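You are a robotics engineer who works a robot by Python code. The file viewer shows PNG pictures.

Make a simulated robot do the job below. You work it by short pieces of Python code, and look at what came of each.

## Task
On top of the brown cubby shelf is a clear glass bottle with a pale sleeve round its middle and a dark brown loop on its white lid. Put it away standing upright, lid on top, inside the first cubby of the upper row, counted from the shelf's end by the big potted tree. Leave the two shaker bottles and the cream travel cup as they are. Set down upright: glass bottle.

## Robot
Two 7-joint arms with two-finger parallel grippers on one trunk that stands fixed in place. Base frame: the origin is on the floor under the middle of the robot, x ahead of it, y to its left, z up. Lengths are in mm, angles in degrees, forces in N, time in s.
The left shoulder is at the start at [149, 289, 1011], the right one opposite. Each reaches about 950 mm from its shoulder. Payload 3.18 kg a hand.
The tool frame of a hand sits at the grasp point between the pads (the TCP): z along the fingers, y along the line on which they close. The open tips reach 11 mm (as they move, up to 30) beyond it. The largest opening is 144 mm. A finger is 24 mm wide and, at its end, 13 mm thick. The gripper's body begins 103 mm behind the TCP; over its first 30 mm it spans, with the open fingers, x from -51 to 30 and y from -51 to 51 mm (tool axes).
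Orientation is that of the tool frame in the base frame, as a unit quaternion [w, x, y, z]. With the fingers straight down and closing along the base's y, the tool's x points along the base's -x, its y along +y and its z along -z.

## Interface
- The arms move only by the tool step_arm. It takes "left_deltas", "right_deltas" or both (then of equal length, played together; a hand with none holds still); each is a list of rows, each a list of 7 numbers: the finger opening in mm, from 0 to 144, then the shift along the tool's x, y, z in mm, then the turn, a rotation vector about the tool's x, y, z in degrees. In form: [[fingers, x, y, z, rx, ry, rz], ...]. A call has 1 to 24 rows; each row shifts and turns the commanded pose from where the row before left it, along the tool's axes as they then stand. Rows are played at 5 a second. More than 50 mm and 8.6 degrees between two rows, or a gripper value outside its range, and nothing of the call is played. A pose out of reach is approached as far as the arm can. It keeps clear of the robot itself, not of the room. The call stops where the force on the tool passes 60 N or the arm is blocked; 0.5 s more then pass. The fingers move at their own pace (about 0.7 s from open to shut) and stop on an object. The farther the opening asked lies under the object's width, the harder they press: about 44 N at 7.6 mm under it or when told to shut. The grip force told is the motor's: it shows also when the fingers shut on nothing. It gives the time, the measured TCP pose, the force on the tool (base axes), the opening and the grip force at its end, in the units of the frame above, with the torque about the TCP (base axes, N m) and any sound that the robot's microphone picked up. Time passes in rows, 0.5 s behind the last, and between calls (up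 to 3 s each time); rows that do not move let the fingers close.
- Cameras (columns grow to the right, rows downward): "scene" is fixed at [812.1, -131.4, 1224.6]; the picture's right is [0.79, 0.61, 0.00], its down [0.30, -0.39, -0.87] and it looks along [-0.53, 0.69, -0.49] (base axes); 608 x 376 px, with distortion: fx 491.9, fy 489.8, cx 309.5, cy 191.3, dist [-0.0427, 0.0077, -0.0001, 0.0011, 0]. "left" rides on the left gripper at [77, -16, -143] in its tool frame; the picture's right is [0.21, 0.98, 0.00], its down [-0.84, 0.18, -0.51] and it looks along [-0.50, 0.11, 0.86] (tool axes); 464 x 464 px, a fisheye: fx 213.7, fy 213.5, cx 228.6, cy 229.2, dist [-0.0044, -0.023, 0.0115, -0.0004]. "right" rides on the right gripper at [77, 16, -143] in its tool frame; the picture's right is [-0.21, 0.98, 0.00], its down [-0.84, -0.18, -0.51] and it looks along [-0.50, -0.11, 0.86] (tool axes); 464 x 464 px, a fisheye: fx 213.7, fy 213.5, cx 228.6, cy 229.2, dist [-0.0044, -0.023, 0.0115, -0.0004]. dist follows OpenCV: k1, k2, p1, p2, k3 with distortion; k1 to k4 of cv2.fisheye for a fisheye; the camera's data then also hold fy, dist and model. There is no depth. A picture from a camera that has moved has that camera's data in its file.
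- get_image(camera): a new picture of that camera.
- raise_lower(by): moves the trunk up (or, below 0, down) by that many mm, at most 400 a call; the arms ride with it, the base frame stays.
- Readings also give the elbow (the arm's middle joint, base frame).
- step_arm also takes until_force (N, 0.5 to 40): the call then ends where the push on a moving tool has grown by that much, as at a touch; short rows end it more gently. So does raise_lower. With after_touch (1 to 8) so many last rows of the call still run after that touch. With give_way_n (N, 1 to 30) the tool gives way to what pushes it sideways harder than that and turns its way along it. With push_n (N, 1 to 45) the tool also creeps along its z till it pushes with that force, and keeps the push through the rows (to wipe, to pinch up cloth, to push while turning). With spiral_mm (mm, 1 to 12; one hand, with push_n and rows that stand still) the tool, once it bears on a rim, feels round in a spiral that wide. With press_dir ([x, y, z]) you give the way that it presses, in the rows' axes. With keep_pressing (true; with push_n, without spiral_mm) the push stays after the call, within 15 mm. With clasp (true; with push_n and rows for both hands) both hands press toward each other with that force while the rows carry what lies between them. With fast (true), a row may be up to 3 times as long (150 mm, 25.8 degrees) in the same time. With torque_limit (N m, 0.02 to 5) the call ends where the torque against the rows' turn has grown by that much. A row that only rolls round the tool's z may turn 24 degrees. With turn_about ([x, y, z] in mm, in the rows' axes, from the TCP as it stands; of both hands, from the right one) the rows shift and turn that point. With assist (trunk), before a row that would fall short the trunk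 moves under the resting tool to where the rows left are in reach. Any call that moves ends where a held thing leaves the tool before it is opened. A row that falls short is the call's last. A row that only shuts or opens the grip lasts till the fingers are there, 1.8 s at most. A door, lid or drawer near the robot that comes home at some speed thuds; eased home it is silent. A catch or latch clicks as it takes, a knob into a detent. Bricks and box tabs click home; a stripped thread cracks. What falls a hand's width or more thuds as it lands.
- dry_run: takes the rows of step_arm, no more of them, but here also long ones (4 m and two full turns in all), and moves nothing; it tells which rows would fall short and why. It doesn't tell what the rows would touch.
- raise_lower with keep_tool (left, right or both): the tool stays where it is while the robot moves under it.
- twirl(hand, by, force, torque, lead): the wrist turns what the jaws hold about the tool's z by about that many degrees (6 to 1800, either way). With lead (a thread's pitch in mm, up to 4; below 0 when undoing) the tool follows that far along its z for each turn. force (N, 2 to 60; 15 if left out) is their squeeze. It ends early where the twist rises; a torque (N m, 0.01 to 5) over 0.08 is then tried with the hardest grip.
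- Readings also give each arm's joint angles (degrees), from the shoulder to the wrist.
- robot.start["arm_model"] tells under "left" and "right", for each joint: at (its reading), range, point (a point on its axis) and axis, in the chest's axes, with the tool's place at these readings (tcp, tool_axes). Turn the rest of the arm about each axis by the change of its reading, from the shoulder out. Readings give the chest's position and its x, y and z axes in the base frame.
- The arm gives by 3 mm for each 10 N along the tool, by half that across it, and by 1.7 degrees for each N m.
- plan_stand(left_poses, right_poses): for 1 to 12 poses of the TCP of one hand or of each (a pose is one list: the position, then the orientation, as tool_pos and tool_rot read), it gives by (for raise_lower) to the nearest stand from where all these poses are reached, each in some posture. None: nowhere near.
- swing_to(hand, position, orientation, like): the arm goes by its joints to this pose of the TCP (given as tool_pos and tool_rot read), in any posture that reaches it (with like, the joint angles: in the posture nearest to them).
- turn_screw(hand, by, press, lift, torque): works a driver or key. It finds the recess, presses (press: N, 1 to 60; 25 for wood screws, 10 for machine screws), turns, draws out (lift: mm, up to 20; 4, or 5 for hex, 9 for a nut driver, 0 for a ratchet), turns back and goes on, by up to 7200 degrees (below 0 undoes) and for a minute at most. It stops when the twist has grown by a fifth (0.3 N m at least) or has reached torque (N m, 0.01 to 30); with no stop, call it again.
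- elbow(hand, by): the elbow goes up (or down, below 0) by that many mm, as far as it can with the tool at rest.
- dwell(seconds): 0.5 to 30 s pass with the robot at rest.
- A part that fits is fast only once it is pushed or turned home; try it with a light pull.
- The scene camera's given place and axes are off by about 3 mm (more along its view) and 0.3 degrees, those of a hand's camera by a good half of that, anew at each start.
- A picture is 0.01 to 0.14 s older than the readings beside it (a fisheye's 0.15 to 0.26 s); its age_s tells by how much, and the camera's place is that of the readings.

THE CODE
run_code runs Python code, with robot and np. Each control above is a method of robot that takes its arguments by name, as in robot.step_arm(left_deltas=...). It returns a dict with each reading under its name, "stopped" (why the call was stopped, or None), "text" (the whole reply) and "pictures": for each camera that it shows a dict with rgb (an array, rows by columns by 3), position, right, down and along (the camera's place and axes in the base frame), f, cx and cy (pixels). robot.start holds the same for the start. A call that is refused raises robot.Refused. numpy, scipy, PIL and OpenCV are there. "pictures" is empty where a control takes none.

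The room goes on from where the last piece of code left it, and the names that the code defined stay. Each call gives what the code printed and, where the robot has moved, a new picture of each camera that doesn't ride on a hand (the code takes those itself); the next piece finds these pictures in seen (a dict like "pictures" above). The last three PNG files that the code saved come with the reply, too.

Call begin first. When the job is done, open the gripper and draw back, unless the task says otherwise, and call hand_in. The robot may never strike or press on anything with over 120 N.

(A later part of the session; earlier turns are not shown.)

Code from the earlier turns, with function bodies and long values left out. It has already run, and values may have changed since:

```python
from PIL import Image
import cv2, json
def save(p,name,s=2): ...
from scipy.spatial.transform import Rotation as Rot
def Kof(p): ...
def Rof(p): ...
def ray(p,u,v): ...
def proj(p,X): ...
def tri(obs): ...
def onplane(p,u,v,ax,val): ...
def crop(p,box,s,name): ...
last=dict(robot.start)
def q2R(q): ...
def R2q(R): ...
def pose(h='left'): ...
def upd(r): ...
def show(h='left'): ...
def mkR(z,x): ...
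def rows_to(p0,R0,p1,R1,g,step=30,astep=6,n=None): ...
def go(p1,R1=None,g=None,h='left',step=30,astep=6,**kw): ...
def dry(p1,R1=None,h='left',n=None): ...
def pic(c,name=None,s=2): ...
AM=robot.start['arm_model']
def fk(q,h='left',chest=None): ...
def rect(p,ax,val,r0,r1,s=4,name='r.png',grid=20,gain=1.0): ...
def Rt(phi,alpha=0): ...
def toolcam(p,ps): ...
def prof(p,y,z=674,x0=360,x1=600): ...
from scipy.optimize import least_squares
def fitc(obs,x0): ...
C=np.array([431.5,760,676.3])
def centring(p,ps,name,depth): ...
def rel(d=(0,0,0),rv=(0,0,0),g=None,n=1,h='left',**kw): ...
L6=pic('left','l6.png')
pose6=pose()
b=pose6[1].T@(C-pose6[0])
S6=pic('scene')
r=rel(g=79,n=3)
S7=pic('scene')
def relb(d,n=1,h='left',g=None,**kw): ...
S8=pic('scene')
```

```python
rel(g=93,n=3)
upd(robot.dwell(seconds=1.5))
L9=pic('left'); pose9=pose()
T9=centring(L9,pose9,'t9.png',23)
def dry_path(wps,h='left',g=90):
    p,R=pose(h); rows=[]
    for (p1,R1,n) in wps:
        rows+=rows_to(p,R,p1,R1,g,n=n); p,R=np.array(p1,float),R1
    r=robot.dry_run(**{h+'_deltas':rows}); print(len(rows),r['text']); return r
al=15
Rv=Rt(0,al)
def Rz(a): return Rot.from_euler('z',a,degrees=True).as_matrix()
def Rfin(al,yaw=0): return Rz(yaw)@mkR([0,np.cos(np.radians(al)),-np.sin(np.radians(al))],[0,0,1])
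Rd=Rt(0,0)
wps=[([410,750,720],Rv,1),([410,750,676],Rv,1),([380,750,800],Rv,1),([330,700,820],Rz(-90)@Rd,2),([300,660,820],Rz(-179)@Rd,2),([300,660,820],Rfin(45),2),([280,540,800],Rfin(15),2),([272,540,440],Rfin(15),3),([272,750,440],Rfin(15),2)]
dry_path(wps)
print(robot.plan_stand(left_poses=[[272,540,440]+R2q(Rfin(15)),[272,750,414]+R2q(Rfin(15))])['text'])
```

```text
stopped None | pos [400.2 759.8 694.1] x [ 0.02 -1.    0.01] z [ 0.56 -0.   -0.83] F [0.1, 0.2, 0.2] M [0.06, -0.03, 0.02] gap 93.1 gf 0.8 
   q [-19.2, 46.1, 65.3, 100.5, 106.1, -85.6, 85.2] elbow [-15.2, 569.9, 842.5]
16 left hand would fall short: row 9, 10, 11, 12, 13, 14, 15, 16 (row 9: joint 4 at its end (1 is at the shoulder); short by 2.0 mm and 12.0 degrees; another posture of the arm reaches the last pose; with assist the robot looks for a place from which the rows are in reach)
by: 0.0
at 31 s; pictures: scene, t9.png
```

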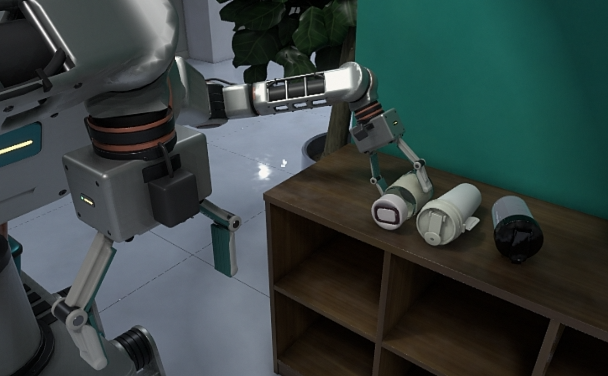

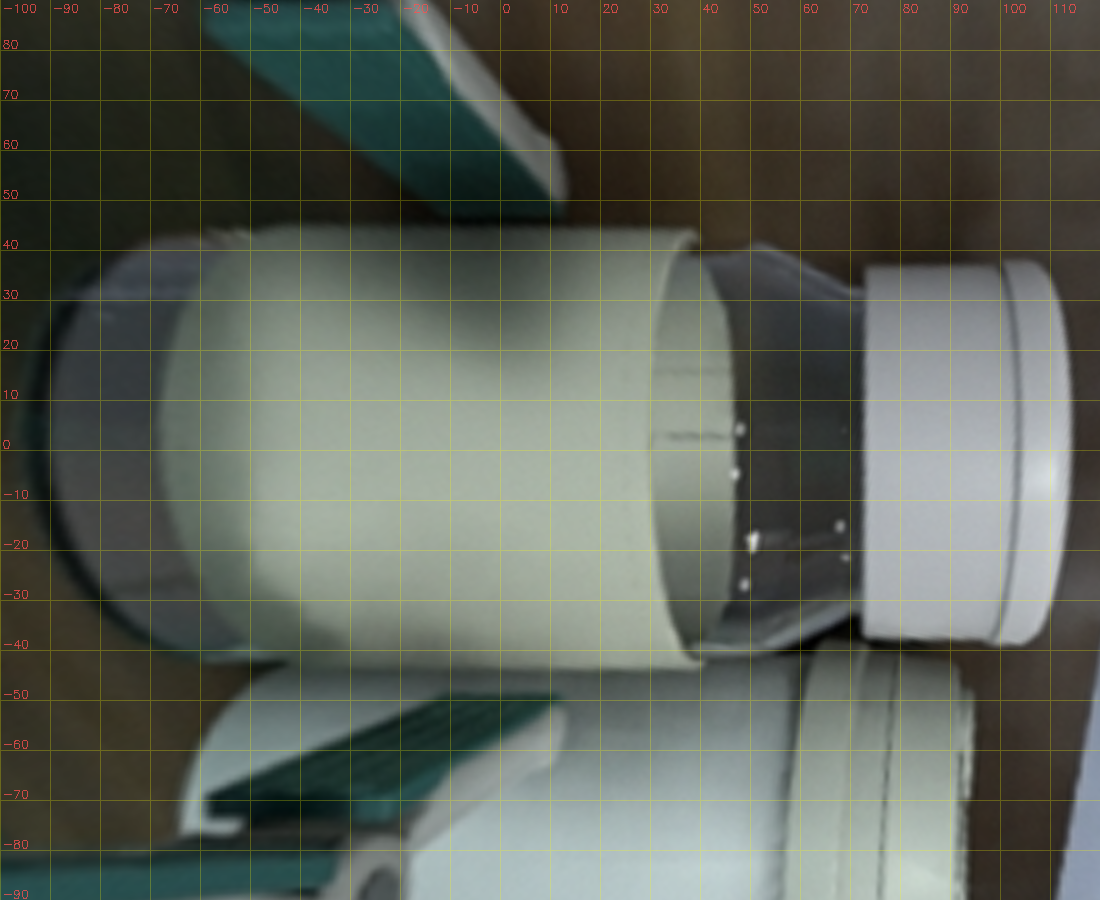

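```python
rng=np.array(AM['left']['range'])
def ik(p,R,q0,w=0.02):
    q0=np.clip(np.array(q0,float),rng[:,0]+2.1,rng[:,1]-2.1)
    def f(q):
        pp,RR,_=fk(q)
        return np.concatenate([pp-p,200*Rot.from_matrix(R.T@RR).as_rotvec(),w*(q-q0)])
    s=least_squares(f,q0,bounds=(rng[:,0]+2,rng[:,1]-2),max_nfev=60)
    return s.x,np.linalg.norm(s.fun[:6])
rs=np.random.RandomState(0)
for tgt in ([272,750,414],[272,540,440]):
    print(tgt)
    for i in range(16):
        q,e=ik(np.array(tgt,float),Rfin(15),rs.uniform(rng[:,0],rng[:,1]))
        if e<1: print(q.round(0),fk(q)[2][3].round(0))
```

```text
[272, 750, 414]
[ 10.   2.  35.  77. -64. -57. -52.] [ 56. 321. 659.]
[ 27.  57. -66.  77. 134. 114. 121.] [155. 578. 787.]
[ 74.   2. 145.  77.  98. -50.  52.] [389. 320. 734.]
[  2.  25.   3.  77. -28. -86. -30.] [ 28. 446. 704.]
[  3.  38. -14.  77.  -9. -99. -15.] [ 50. 504. 733.]
[ 16.  -5.  47.  77. -79. -45. -57.] [ 89. 281. 650.]
[  7.   7.  28.  77. -57. -63. -48.] [ 42. 347. 666.]
[  2.  29.  -2.  77. -23. -90. -26.] [ 33. 464. 713.]
[  25.   57.  -64.   77.   29. -114.   16.] [150. 577. 786.]
[ 3. 18. 12. 77. 97. 78. 98.] [ 27. 409. 688.]
[  62.   -9.  122.   77.  -77.   29. -153.] [334. 256. 695.]
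[ 8.  6. 29. 77. 88. 62. 98.] [ 45. 340. 664.]
[  2.  32.  -5.  77. 106.  93. 102.] [ 37. 478. 719.]
[272, 540, 440]
[   7.   31.  -35.   95.   16. -147.   12.] [ 53. 461. 703.]
[ -2.  -8.  10.  95. -58. -87. -40.] [ -8. 242. 685.]
[ -3.   3.  -2.  95.  74. 103.  84.] [-14. 308. 685.]
[ -2.  11. -10.  95.  76. 115.  82.] [ -6. 354. 687.]
[   3.   25.  -25.   95.   -1. -135.   -2.] [ 27. 428. 696.]
[  2. -21.  24.  95. -77. -69. -47.] [ 21. 170. 690.]
[ -1. -12.  13.  95.  70.  82.  90.] [ -3. 221. 686.]
at 31 s; pictures: none, as the robot has not moved
```

```python
def track(wps,q=None,p=None,R=None,verbose=True):
    if q is None: q=np.array(last['left_joint angles']); p,R=pose()
    for p1,R1,n in wps:
        p1=np.array(p1,float); rv=Rot.from_matrix(R.T@R1).as_rotvec(); m=max(4,int(np.degrees(np.linalg.norm(rv))/6)); em=0
        for i in range(1,m+1):
            q,e=ik(p+(p1-p)*i/m,R@Rot.from_rotvec(rv*i/m).as_matrix(),q); em=max(em,e)
        p,R=p1,R1; pts=fk(q)[2]
        if verbose: print(p1,q.round(0),'err',round(em,1),'elbow',pts[3].round(0),'wrist',pts[5].round(0))
    return q
pre=[([410,750,720],Rv,1),([410,750,676],Rv,1),([390,750,800],Rv,1)]
wB=pre+[([400,480,780],Rv,2),([450,450,640],Rfin(50,-90),4),([480,480,520],Rfin(15,-60),3),([272,540,440],Rfin(15),4),([272,750,440],Rfin(15),2)]
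track(wB); dry_path(wB)
wC=pre+[([400,480,780],Rv,2),([400,450,620],Rv,1),([420,470,520],Rfin(50,-90),4),([400,500,460],Rfin(15,-45),3),([272,540,440],Rfin(15),4),([272,750,440],Rfin(15),2)]
track(wC); dry_path(wC);
```

```text
[410. 750. 720.] [ -36.   71.   66.  105.  103. -110.  123.] err 0.0 elbow [ 75. 642. 961.] wrist [410. 685. 962.]
[410. 750. 676.] [ -36.   72.   59.  104.   97. -101.  121.] err 0.0 elbow [ 78. 642. 958.] wrist [410. 685. 918.]
[390. 750. 800.] [ -39.   70.   81.  108.  116. -127.  130.] err 0.0 elbow [ 64. 641. 969.] wrist [ 390.  685. 1042.]
[400. 480. 780.] [ -64.   81.   96.  142.  124. -119.  170.] err 23.3 elbow [ 126.  653. 1015.] wrist [ 392.  446. 1024.]
[450. 450. 640.] [  28.  -21.   59.  142.   71. -125.  170.] err 57.3 elbow [161. 183. 660.] wrist [284. 456. 816.]
[480. 480. 520.] [ -1. -17.  27. 111.  39.  -2. 142.] err 1.3 elbow [ -3. 192. 693.] wrist [270. 359. 585.]
[272. 540. 440.] [  2. -21.  24.  95.  65.  69.  95.] err 0.2 elbow [ 21. 170. 690.] wrist [272. 298. 505.]
[272. 750. 440.] [ 8.  1. 36. 84. 89. 57. 92.] err 0.0 elbow [ 44. 314. 662.] wrist [272. 508. 505.]
18 left hand would fall short: row 5, 6, 7, 8, 9, 10, 11, 12, 13, 14, 15, 16, 17, 18 (row 5: joint 1, 7 at its end (1 is at the shoulder); short by 46.0 mm and 1.0 degrees; another posture of the arm reaches the last pose; with assist the robot looks for a place from which the rows are in reach)
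[410. 750. 720.] [ -36.   71.   66.  105.  103. -110.  123.] err 0.0 elbow [ 75. 642. 961.] wrist [410. 685. 962.]
[410. 750. 676.] [ -36.   72.   59.  104.   97. -101.  121.] err 0.0 elbow [ 78. 642. 958.] wrist [410. 685. 918.]
[390. 750. 800.] [ -39.   70.   81.  108.  116. -127.  130.] err 0.0 elbow [ 64. 641. 969.] wrist [ 390.  685. 1042.]
[400. 480. 780.] [ -64.   81.   96.  142.  124. -119.  170.] err 23.3 elbow [ 126.  653. 1015.] wrist [ 392.  446. 1024.]
[400. 450. 620.] [-64.  92.  63. 137.  88. -93. 170.] err 23.4 elbow [193. 651. 993.] wrist [400. 417. 867.]
[420. 470. 520.] [ 15. -21.  56. 128.  64. -98. 153.] err 21.5 elbow [ 85. 185. 666.] wrist [259. 470. 712.]
[400. 500. 460.] [ -4. -20.  26. 101.  43.  20. 131.] err 0.2 elbow [-15. 178. 704.] wrist [229. 329. 525.]
[272. 540. 440.] [  2. -21.  24.  95.  65.  69.  95.] err 0.0 elbow [ 21. 170. 690.] wrist [272. 298. 505.]
[272. 750. 440.] [ 8.  1. 36. 84. 89. 57. 92.] err 0.0 elbow [ 44. 314. 662.] wrist [272. 508. 505.]
19 left hand would fall short: row 5, 6, 7, 8, 9, 10, 11, 12, 13, 14, 15, 16, 17, 18, 19 (row 5: joint 1, 7 at its end (1 is at the shoulder); short by 46.0 mm and 1.0 degrees; another posture of the arm reaches the last pose; with assist the robot looks for a place from which the rows are in reach)
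at 31 s; pictures: scene
```

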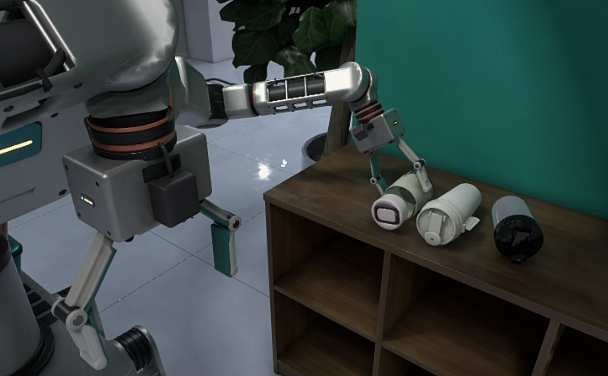

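```python
pre=[([410,750,720],Rv,1),([410,750,676],Rv,1),([410,750,790],Rv,1)]
wD=pre+[([420,640,790],Rz(-90)@Rd,2),([470,470,770],Rz(-179)@Rd,2),([430,450,560],Rfin(90-1e-3),2),([350,490,470],Rfin(50),3),([272,545,435],Rfin(15),3),([272,750,435],Rfin(15),2),([272,750,410],Rfin(15),1)]
track(wD); dry_path(wD);
```

```text
[410. 750. 720.] [ -36.   71.   66.  105.  103. -110.  123.] err 0.0 elbow [ 75. 642. 961.] wrist [410. 685. 962.]
[410. 750. 676.] [ -36.   72.   59.  104.   97. -101.  121.] err 0.0 elbow [ 78. 642. 958.] wrist [410. 685. 918.]
[410. 750. 790.] [ -37.   73.   77.  105.  114. -125.  129.] err 0.0 elbow [ 81. 645. 971.] wrist [ 410.  685. 1032.]
[420. 640. 790.] [ -28.   73.   70.  112.  134. -132.   55.] err 0.0 elbow [ 93. 645. 959.] wrist [ 420.  640. 1041.]
[470. 470. 770.] [ -22.   91.   53.  127.  127. -111.  -15.] err 0.0 elbow [ 186.  652. 1014.] wrist [ 470.  470. 1021.]
[430. 450. 560.] [-47.  99.  37. 125.  85. -67. -21.] err 0.0 elbow [ 233.  644. 1004.] wrist [430. 450. 811.]
[350. 490. 470.] [-64. 145.  15. 122.  69. -82.  46.] err 12.2 elbow [452. 491. 963.] wrist [356. 341. 676.]
[272. 545. 435.] [-64. 145.   7. 120.  78. -86.  49.] err 121.7 elbow [449. 494. 962.] wrist [336. 382. 665.]
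[272. 750. 435.] [-64. 122.  -0. 105.  52. -80.  34.] err 112.2 elbow [340. 598. 968.] wrist [293. 552. 637.]
[272. 750. 410.] [-64. 121.  -0. 103.  49. -75.  31.] err 108.7 elbow [337. 600. 968.] wrist [294. 560. 636.]
18 every row is in reach
at 31 s; pictures: scene
```

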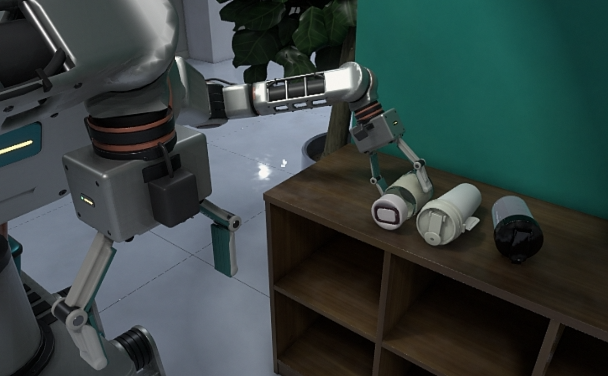

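```python
rel((0,1.5,-25),n=4,g=97)
C2=np.array([410.2,752,675.5])
Rb=Rz(1.0)
for ph,a in ((22,5),(10,10),(0,15)):
    Rk=Rb@Rt(ph,a); go(C2-52*Rk[:,2],Rk,step=10,astep=4)
upd(robot.dwell(seconds=0.5))
L10=pic('left','l10.png'); pose10=pose(); show()
print(pose10[1].T@(C2-pose10[0]))
def level_view(p,ps,name,zc=675.5):
    # view in a frame with the tool's heading but level, origin under TCP at axis height
    t,R=ps; Rl=mkR([0,0,-1],[R[0,0],R[1,0],0]); o=np.array([t[0],t[1],zc])
    T=toolcam(p,(o,Rl)); rect(T,2,0,(-110,110),(-90,110)[::1],5,name,grid=10)
rect(L10,2,675.5,(330,550),(630,850),5,'r10.png',grid=10)
S10=pic('scene'); crop(S10,(320,100,500,260),6,'s10.png')
```

```text
stopped None | pos [383.  760.1 712.4] x [ 0.02 -1.    0.01] z [ 0.56 -0.   -0.83] F [-0.3, -0.5, 0.4] M [-0.05, -0.02, 0.0] gap 97.3 gf 0.1 
   q [-22.1, 45.2, 69.6, 102.3, 109.0, -88.1, 86.0] elbow [-25.5, 567.0, 854.7]
stopped None | pos [390.9 745.8 723.8] x [ 0.05 -1.   -0.08] z [ 0.37  0.1  -0.92] F [0.2, -0.2, -0.9] M [0.01, -0.01, 0.02] gap 97.3 gf 0.0 
   q [-28.9, 53.0, 68.6, 108.0, 102.5, -93.9, 103.3] elbow [-10.5, 597.6, 898.7]
stopped None | pos [402.5 742.5 726.2] x [ 0.05 -0.98 -0.17] z [ 0.17  0.17 -0.97] F [0.1, -1.4, -0.4] M [-0.01, -0.03, -0.03] gap 97.3 gf 0.0 
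   q [-35.2, 63.6, 68.0, 107.6, 102.5, -101.7, 116.8] elbow [31.2, 626.1, 943.8]
stopped None | pos [410.1 739.1 724.8] x [ 0.02 -0.97 -0.26] z [-0.01  0.26 -0.97] F [0.1, 0.3, 0.2] M [0.04, 0.01, 0.0] gap 97.3 gf 0.7 
   q [-40.1, 72.6, 67.1, 106.3, 103.9, -109.9, 127.0] elbow [77.3, 644.4, 972.5]
stopped None | pos [410.6 739.  724.9] x [ 0.02 -0.97 -0.26] z [-0.01  0.26 -0.97] F [0.2, 0.0, 0.1] M [-0.01, 0.02, 0.0] gap 97.3 gf 0.2 
   q [-40.1, 72.7, 67.0, 106.3, 103.9, -109.9, 127.0] elbow [76.2, 644.1, 974.7]
[ 0.19 -0.16 51.08]
at 37 s; pictures: scene, l10.png, r10.png, s10.png
```

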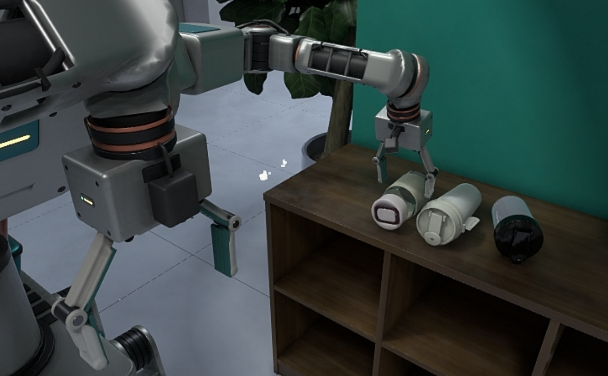

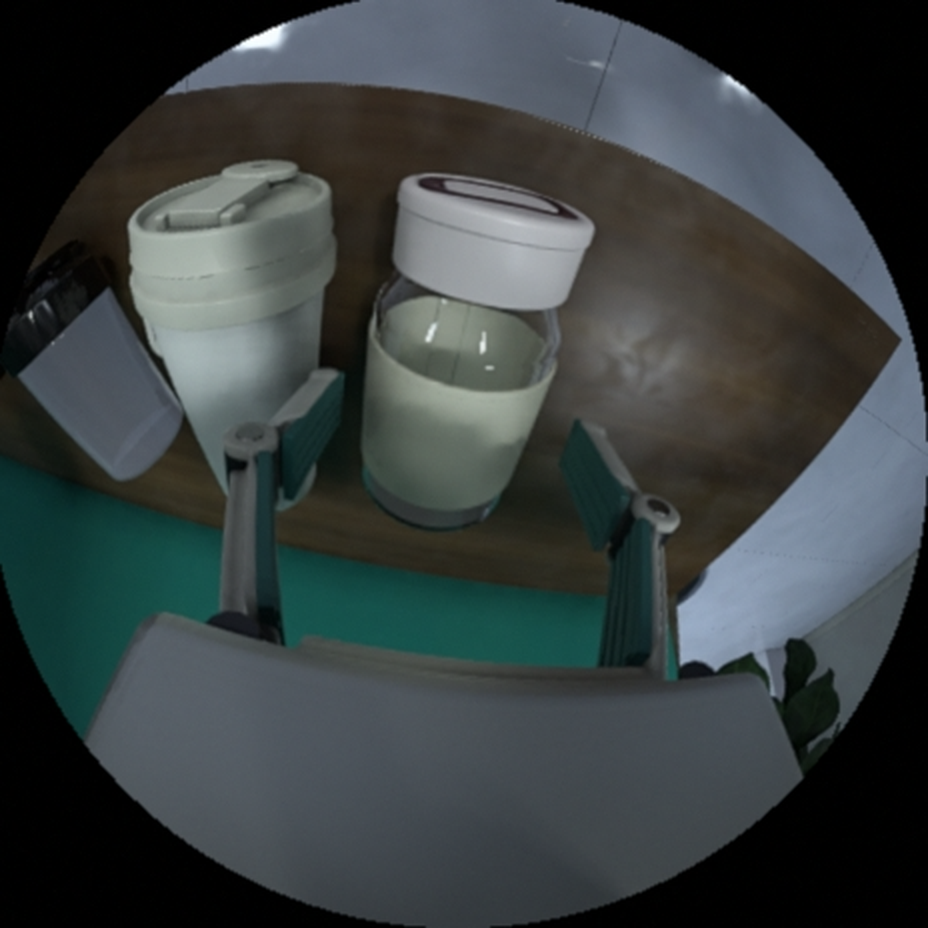

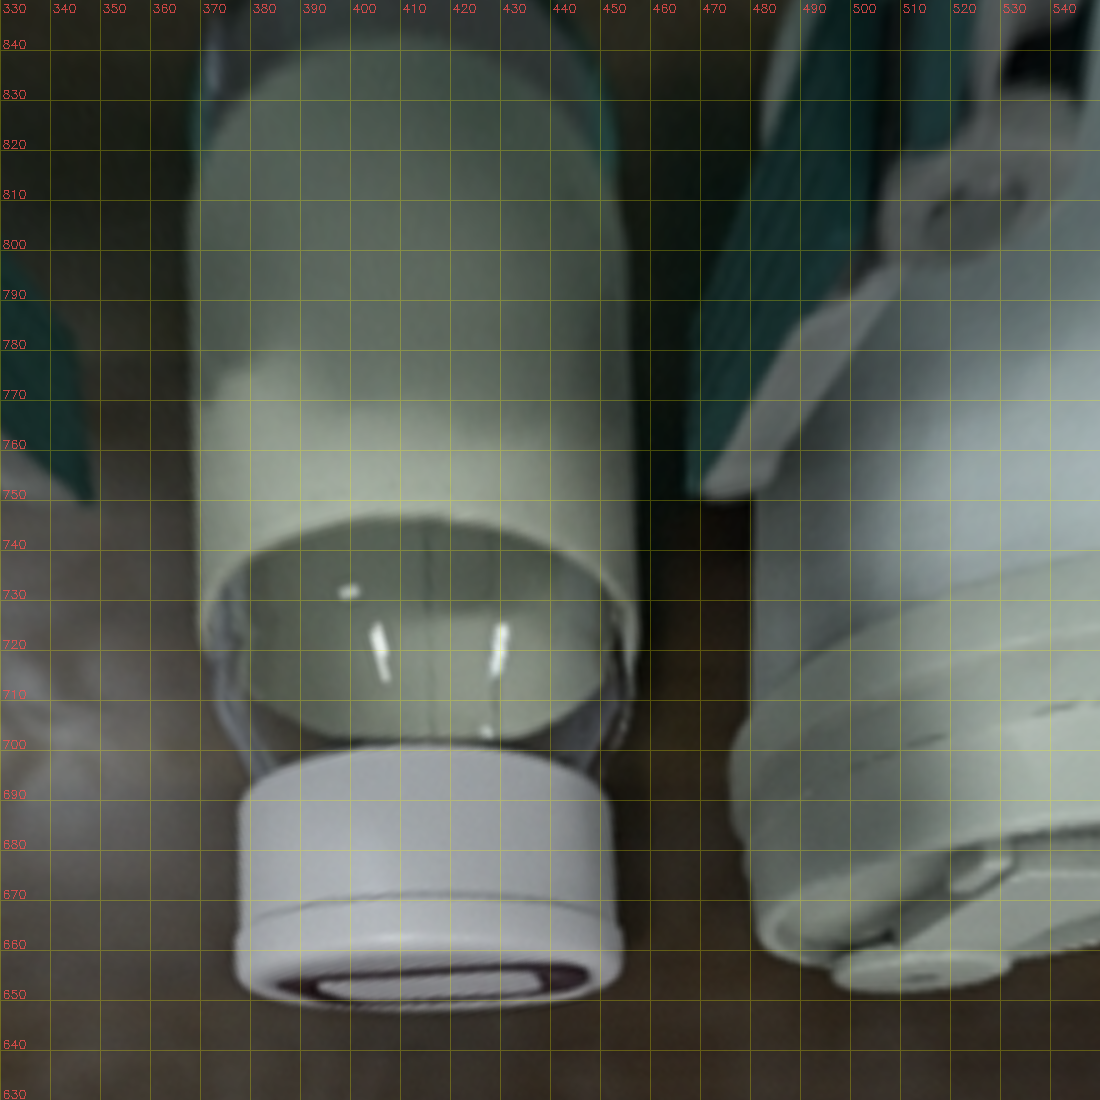

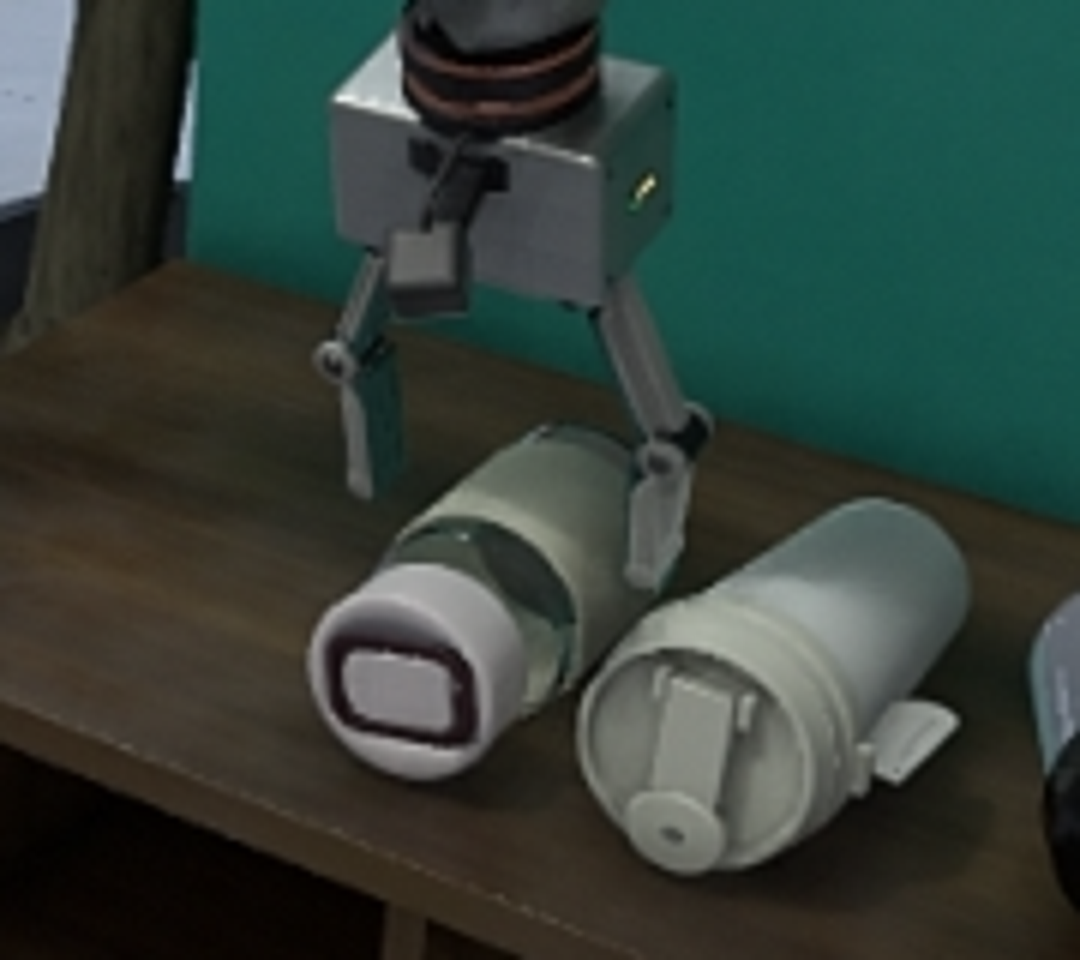

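```python
rel((0,-0.5,0),g=93,n=2)
r=rel((0,0,50),n=14,until_force=2.5)
upd(robot.dwell(seconds=0.5))
L11=pic('left','l11.png'); pose11=pose(); show()
print(pose11[1].T@(C2-pose11[0]))
S11=pic('scene'); crop(S11,(320,100,500,260),6,'s11.png')
```

```text
stopped None | pos [410.4 738.9 724.4] x [ 0.02 -0.97 -0.26] z [-0.01  0.26 -0.97] F [0.3, 0.0, 0.1] M [0.01, 0.02, 0.02] gap 93.0 gf 0.0 
   q [-40.1, 72.9, 67.0, 106.1, 103.9, -109.9, 126.9] elbow [76.2, 644.1, 974.7]
stopped None | pos [409.5 751.5 677.6] x [ 0.02 -0.97 -0.26] z [-0.01  0.26 -0.97] F [-0.1, -0.8, 0.7] M [0.04, -0.02, 0.0] gap 93.0 gf 0.0 
   q [-39.5, 73.6, 59.1, 102.2, 97.2, -99.1, 121.6] elbow [82.8, 645.2, 971.0]
stopped None | pos [409.5 751.3 677.2] x [ 0.02 -0.97 -0.26] z [-0.01  0.26 -0.97] F [0.4, -0.7, -0.4] M [-0.02, -0.01, -0.01] gap 92.8 gf 0.0 
   q [-39.5, 73.6, 59.0, 102.2, 97.2, -99.0, 121.6] elbow [82.8, 645.2, 971.0]
[-0.22 -0.72  1.82]
at 41 s; pictures: scene, l11.png, s11.png
```

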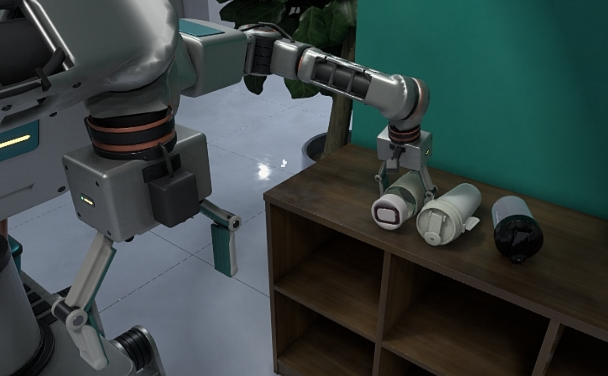

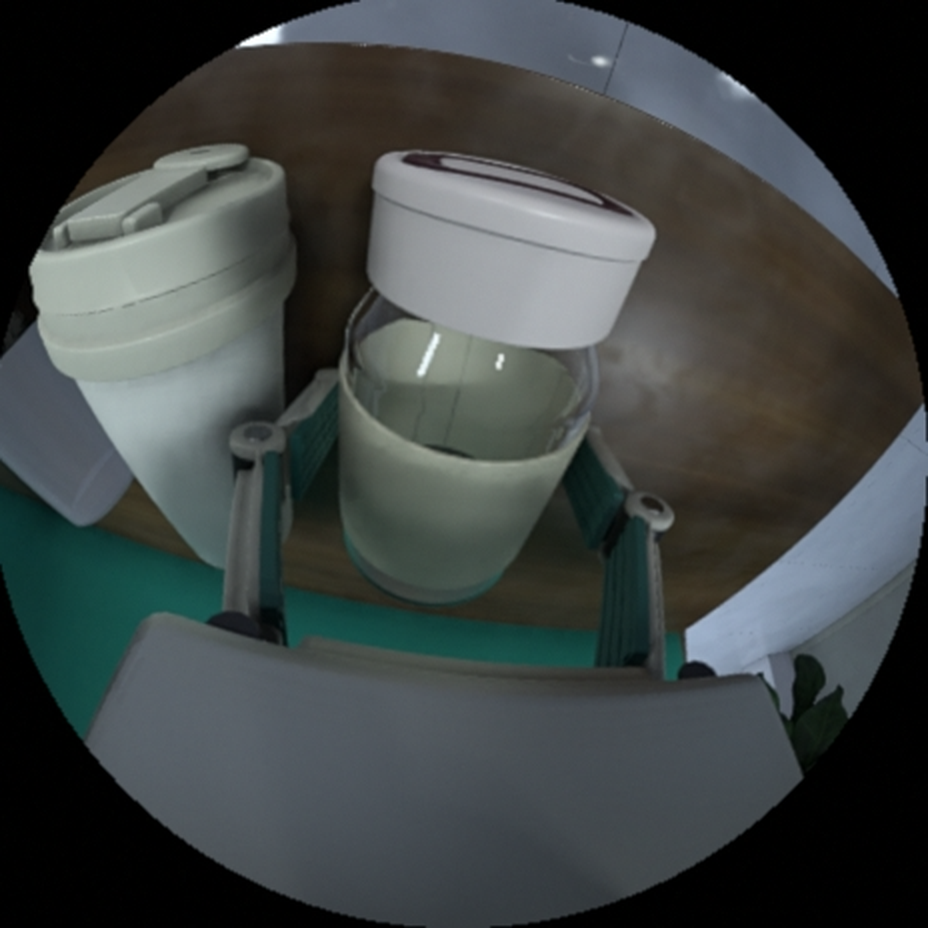

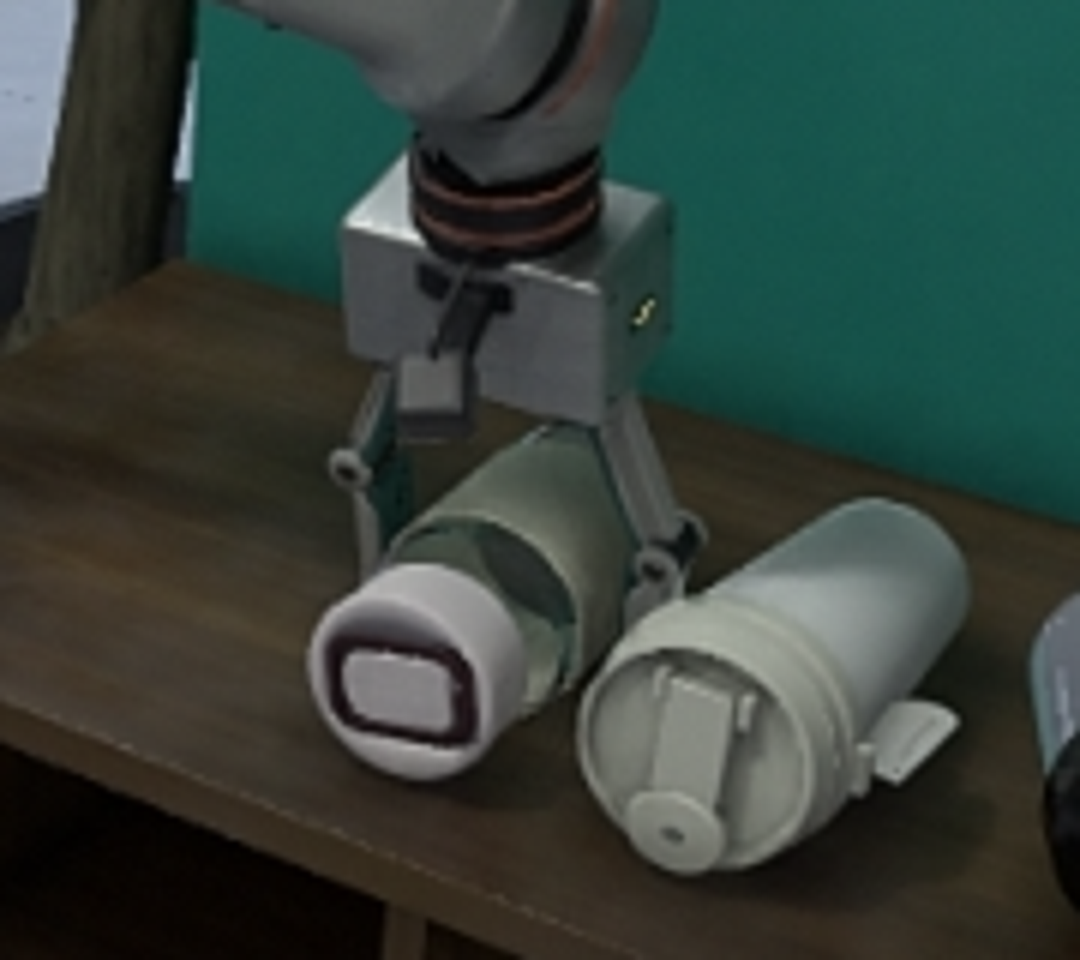

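```python
rel(g=85,n=2)
rel(g=74,n=4)
Lg=pic('left'); poseg=pose()
relb((-4,0,10),n=3)
upd(robot.dwell(seconds=1)); show()
L12=pic('left','l12.png')
S12=pic('scene'); crop(S12,(320,100,500,260),6,'s12.png')
```

```text
stopped None | pos [409.5 751.3 677.2] x [ 0.02 -0.97 -0.26] z [-0.01  0.26 -0.97] F [-0.2, -0.3, -0.3] M [-0.02, -0.01, -0.01] gap 85.2 gf 0.0 
   q [-39.5, 73.6, 59.0, 102.2, 97.2, -99.0, 121.6] elbow [82.8, 645.2, 971.0]
stopped None | pos [409.6 751.3 677.4] x [ 0.02 -0.97 -0.26] z [-0.01  0.26 -0.97] F [0.4, -0.1, -0.8] M [0.01, 0.01, -0.03] gap 81.2 gf 34.8 
   q [-39.5, 73.6, 59.0, 102.2, 97.2, -99.0, 121.7] elbow [82.8, 645.2, 971.0]
stopped None | pos [406.1 752.2 687.8] x [ 0.02 -0.97 -0.26] z [-0.01  0.26 -0.97] F [-0.4, 0.0, -2.9] M [0.04, 0.0, 0.0] gap 81.2 gf 34.5 
   q [-39.4, 72.6, 60.8, 103.2, 98.2, -101.4, 122.1] elbow [79.4, 643.1, 968.4]
stopped None | pos [405.8 752.2 687.7] x [ 0.02 -0.97 -0.26] z [-0.01  0.26 -0.97] F [0.7, 1.0, -3.1] M [0.02, -0.02, 0.0] gap 81.2 gf 34.3 
   q [-39.4, 72.6, 60.8, 103.2, 98.2, -101.5, 122.1] elbow [79.4, 643.1, 968.4]
at 46 s; pictures: scene, l12.png, s12.png
```

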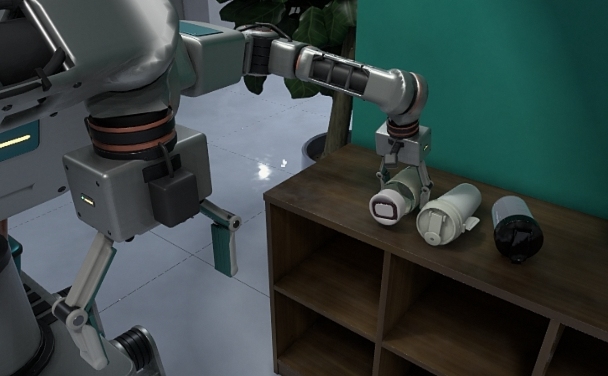

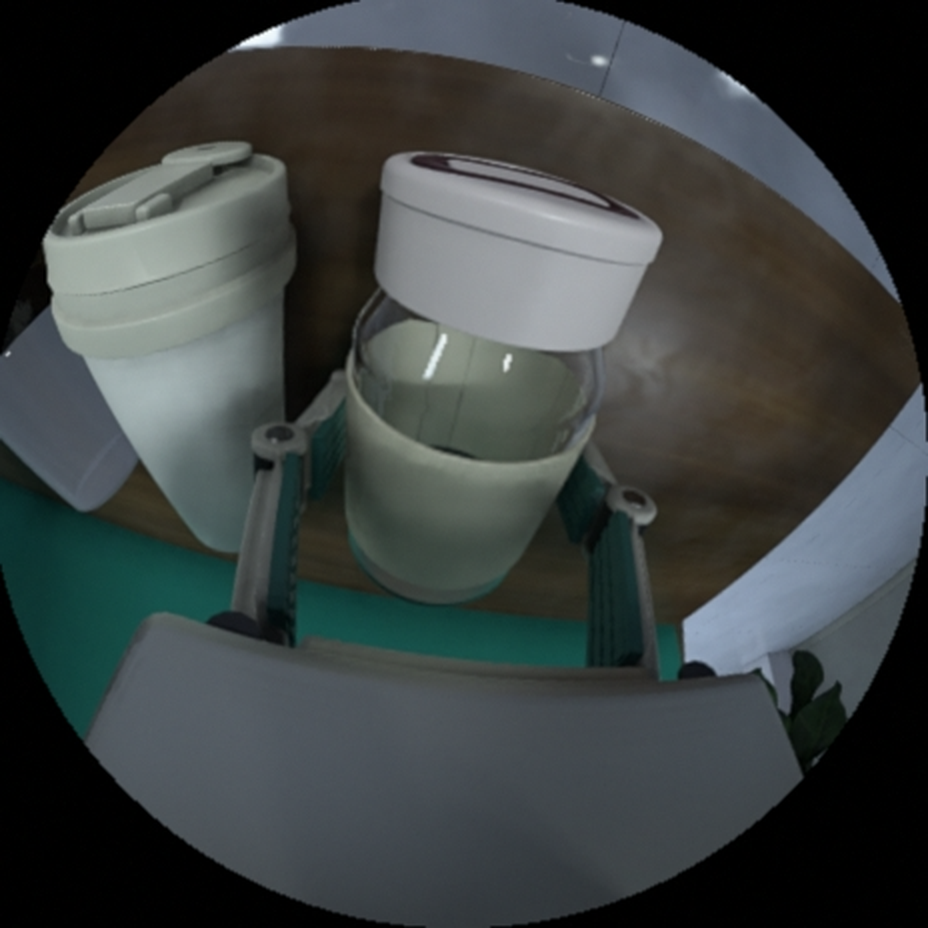

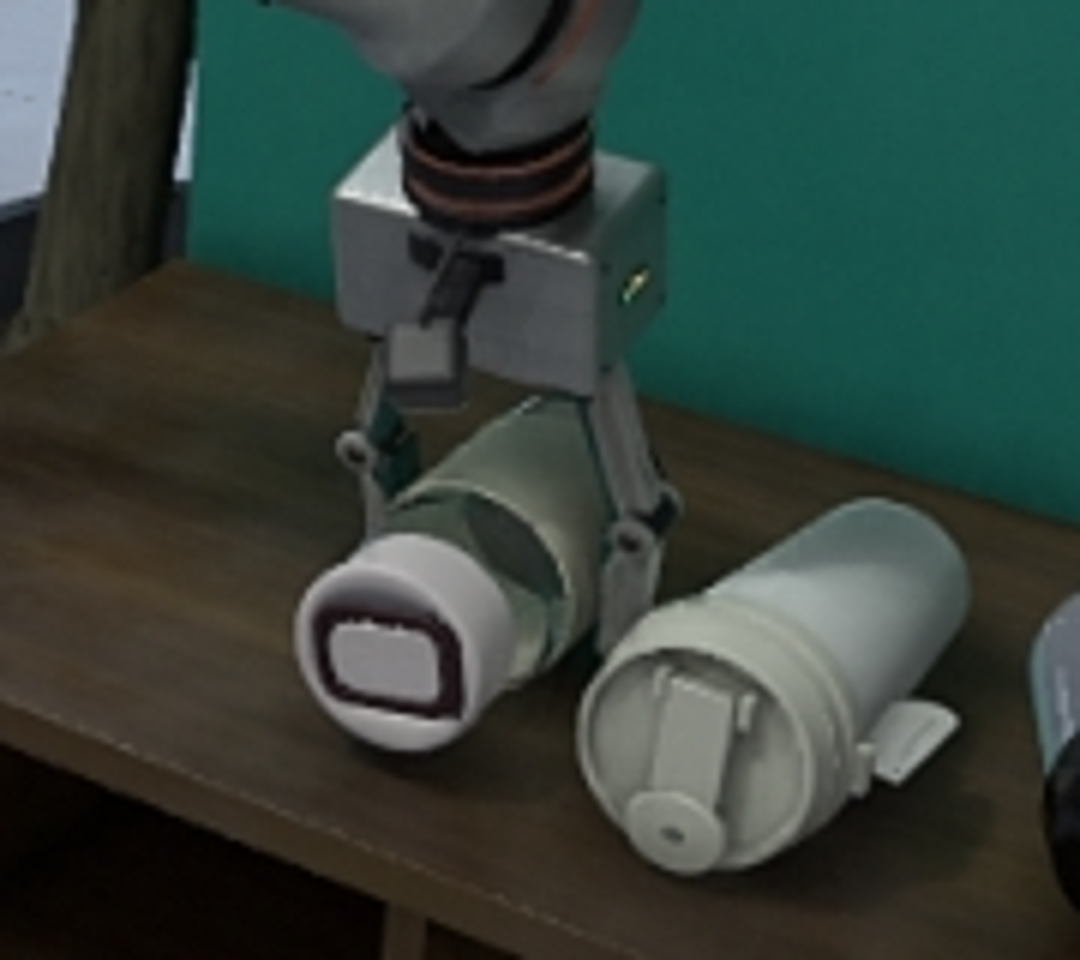

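```python
axis_t=poseg[1].T@np.array([0.025,-1,0]); print('axis in tool',axis_t)
go([385,750,795],step=15)
dry_path([([400,640,795],Rz(-90)@Rd,3),([470,470,770],Rz(-179)@Rd,3),([430,450,560],Rfin(90-1e-3),2),([350,490,470],Rfin(50),3),([272,545,435],Rfin(15),3),([272,750,435],Rfin(15),2),([272,750,410],Rfin(15),1)],g=74)
go([400,640,795],Rz(-90)@Rd,step=20,astep=5)
L13=pic('left','l13.png')
```

```text
axis in tool [ 0.97 -0.   -0.26]
stopped None | pos [384.5 748.5 793.4] x [ 0.02 -0.97 -0.26] z [-0.01  0.26 -0.97] F [0.9, -0.2, -3.2] M [0.02, -0.05, -0.02] gap 81.2 gf 34.9 
   q [-40.6, 69.5, 79.4, 108.0, 114.8, -125.5, 130.3] elbow [58.6, 643.2, 974.7]
17 every row is in reach
stopped None | pos [400.7 640.7 797.4] x [-1.   -0.    0.01] z [-0.01 -0.   -1.  ] F [-0.2, -0.2, -3.3] M [0.01, -0.06, -0.02] gap 81.2 gf 34.5 
   q [-31.3, 71.2, 73.4, 113.6, 135.7, -133.4, 55.1] elbow [78.5, 642.7, 963.6]
at 52 s; pictures: scene, l13.png
```

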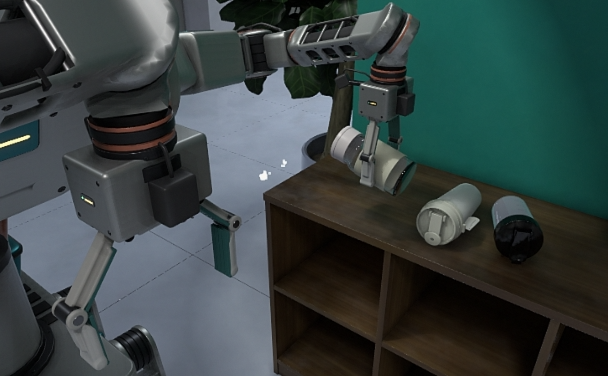

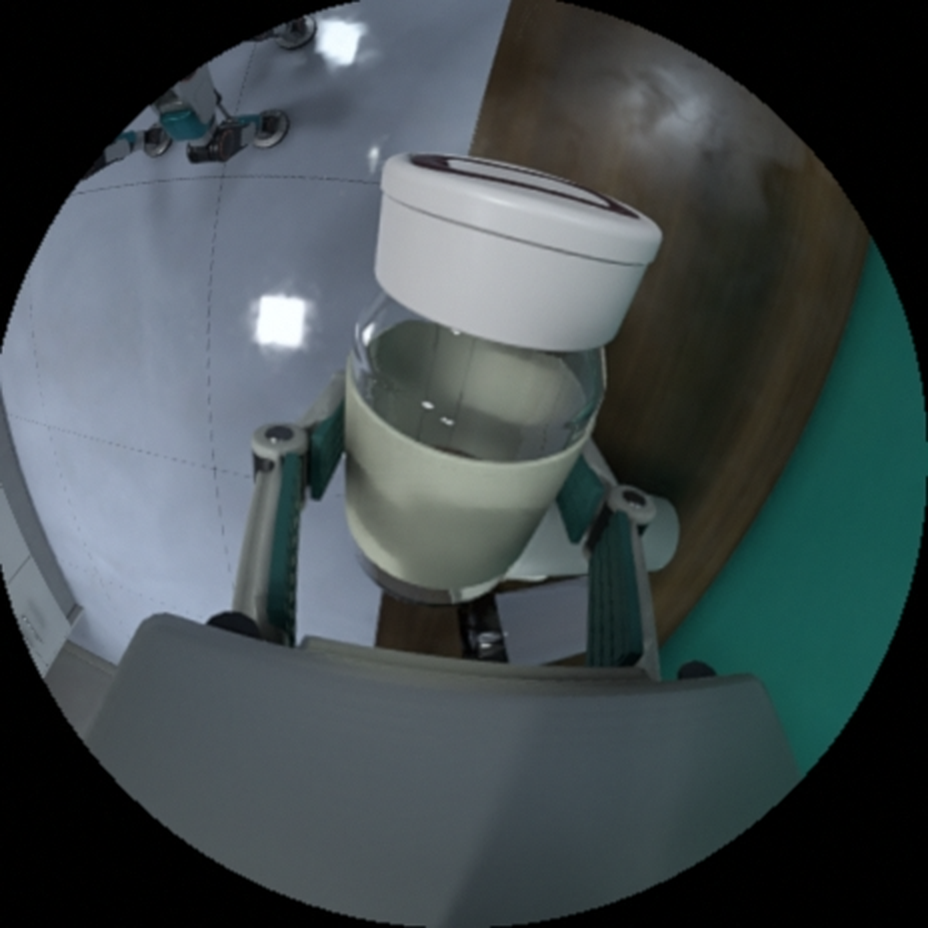

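```python
upd(robot.dwell(seconds=0.5)); ps=pose(); S13=pic('scene')
def overlay(p,ps,ax,name,box,s=8,o=(0,0,2)):
    t,R=ps; ax=np.array(ax,float); ax/=np.linalg.norm(ax); e1=np.cross(ax,[0,1,0]); e1/=np.linalg.norm(e1); e2=np.cross(ax,e1)
    im=np.array(Image.fromarray(p['rgb']).crop(box).resize(((box[2]-box[0])*s,(box[3]-box[1])*s),Image.BICUBIC))
    for d,r in ((-66,39),(-42,42),(33,42),(68,36),(98,37)):
        a=np.linspace(0,2*np.pi,60)
        X=np.array(o)+d*ax+r*(np.outer(np.cos(a),e1)+np.outer(np.sin(a),e2))
        uv=(proj(p,t+X@R.T)-box[:2]+0.5)*s
        for u in uv: cv2.circle(im,(int(u[0]),int(u[1])),1,(255,0,0),-1)
    Image.fromarray(im).save(name)
overlay(S13,ps,axis_t,'o13.png',(320,100,440,210))
go([470,465,770],Rz(-179)@Rd,step=20,astep=5)
L14=pic('left','l14.png')
```

```text
stopped None | pos [468.3 465.1 768.4] x [-0.02  1.   -0.  ] z [ 0. -0. -1.] F [-0.6, 0.4, -2.2] M [-0.06, -0.03, -0.03] gap 81.2 gf 34.1 
   q [-22.6, 91.5, 51.2, 127.5, 125.9, -108.6, -15.5] elbow [185.8, 653.6, 1021.3]
at 57 s; pictures: scene, o13.png, l14.png
```

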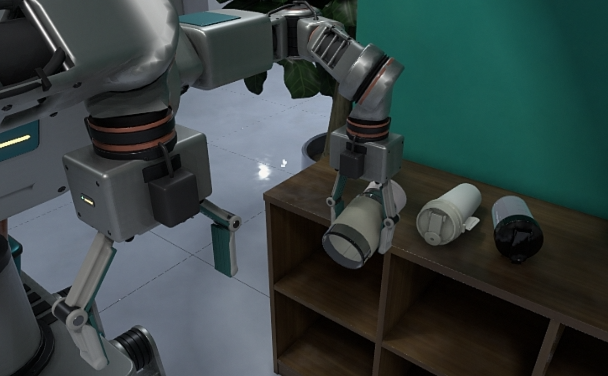

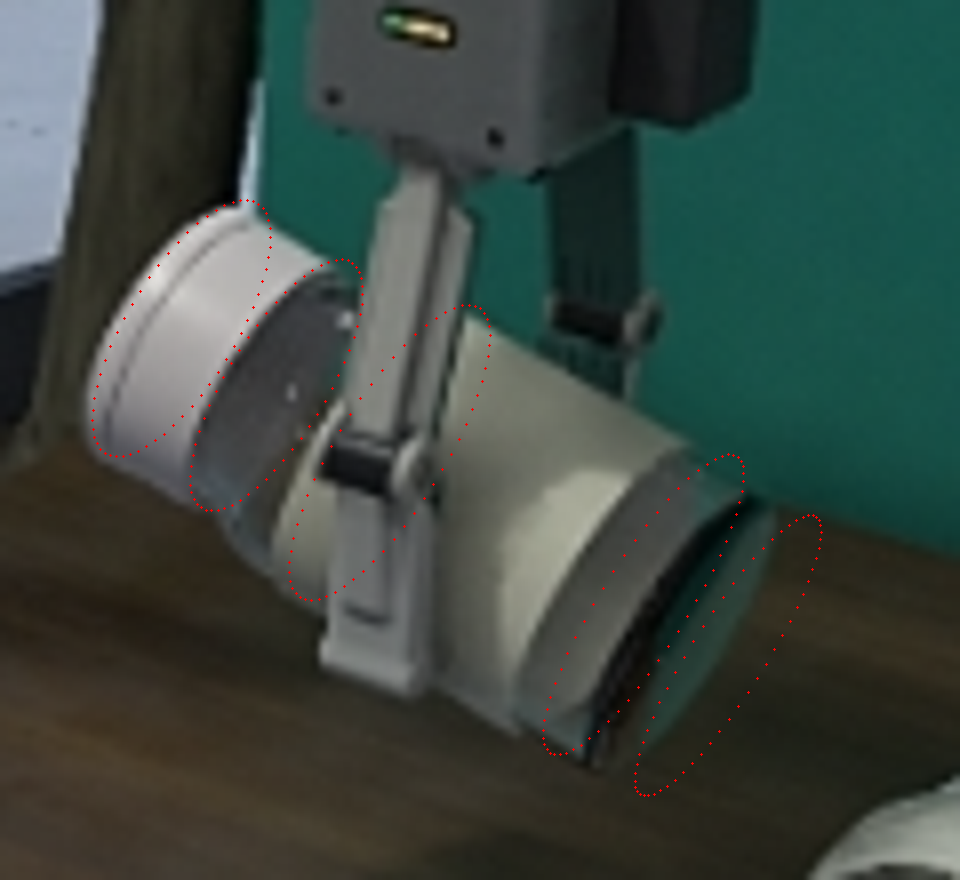

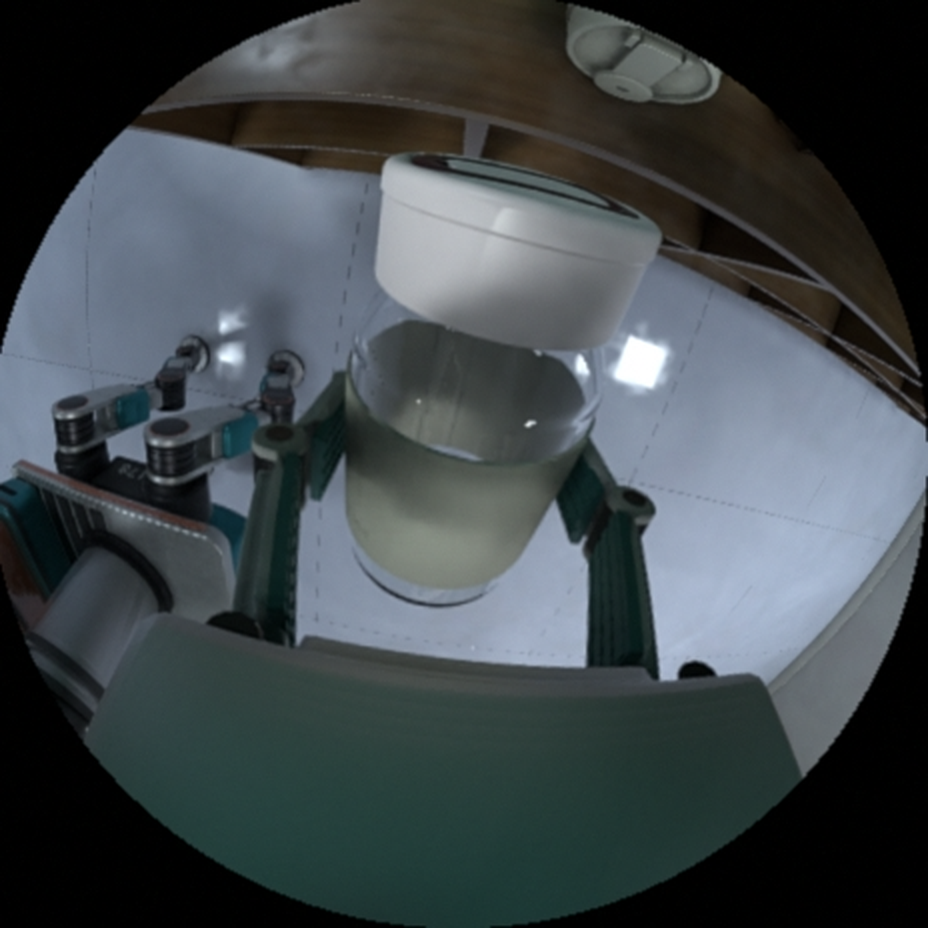

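```python
dry_path([([430,450,600],Rfin(90-1e-3),3),([350,490,480],Rfin(50),4),([272,545,440],Rfin(15),4),([272,750,435],Rfin(15),2),([272,750,410],Rfin(15),1)],g=74)
go([430,450,600],Rfin(89.9),step=20,astep=5)
go([390,465,530],Rfin(70),step=20,astep=5)
L15=pic('left','l15.png')
```

```text
14 left hand would fall short: row 8, 9, 10, 11, 12, 13, 14 (row 8: joint 1, 2 at its end (1 is at the shoulder); short by 26.0 mm and 9.0 degrees; another posture of the arm reaches the last pose; with assist the robot looks for a place from which the rows are in reach)
stopped None | pos [430.1 450.8 600.6] x [-0.    1.    0.01] z [ 0.    0.01 -1.  ] F [0.5, 0.8, -2.1] M [-0.02, -0.03, 0.02] gap 81.2 gf 34.3 
   q [-38.3, 96.7, 33.7, 128.1, 90.5, -74.2, -20.8] elbow [211.6, 645.1, 1011.6]
stopped None | pos [389.1 464.5 528.2] x [0.01 0.94 0.34] z [ 0.    0.34 -0.94] F [-1.0, -0.7, -2.0] M [0.0, -0.01, 0.01] gap 81.2 gf 34.2 
   q [-52.6, 118.6, 25.1, 129.0, 67.9, -77.2, 15.3] elbow [336.7, 600.4, 1012.6]
at 61 s; pictures: scene, l15.png
```

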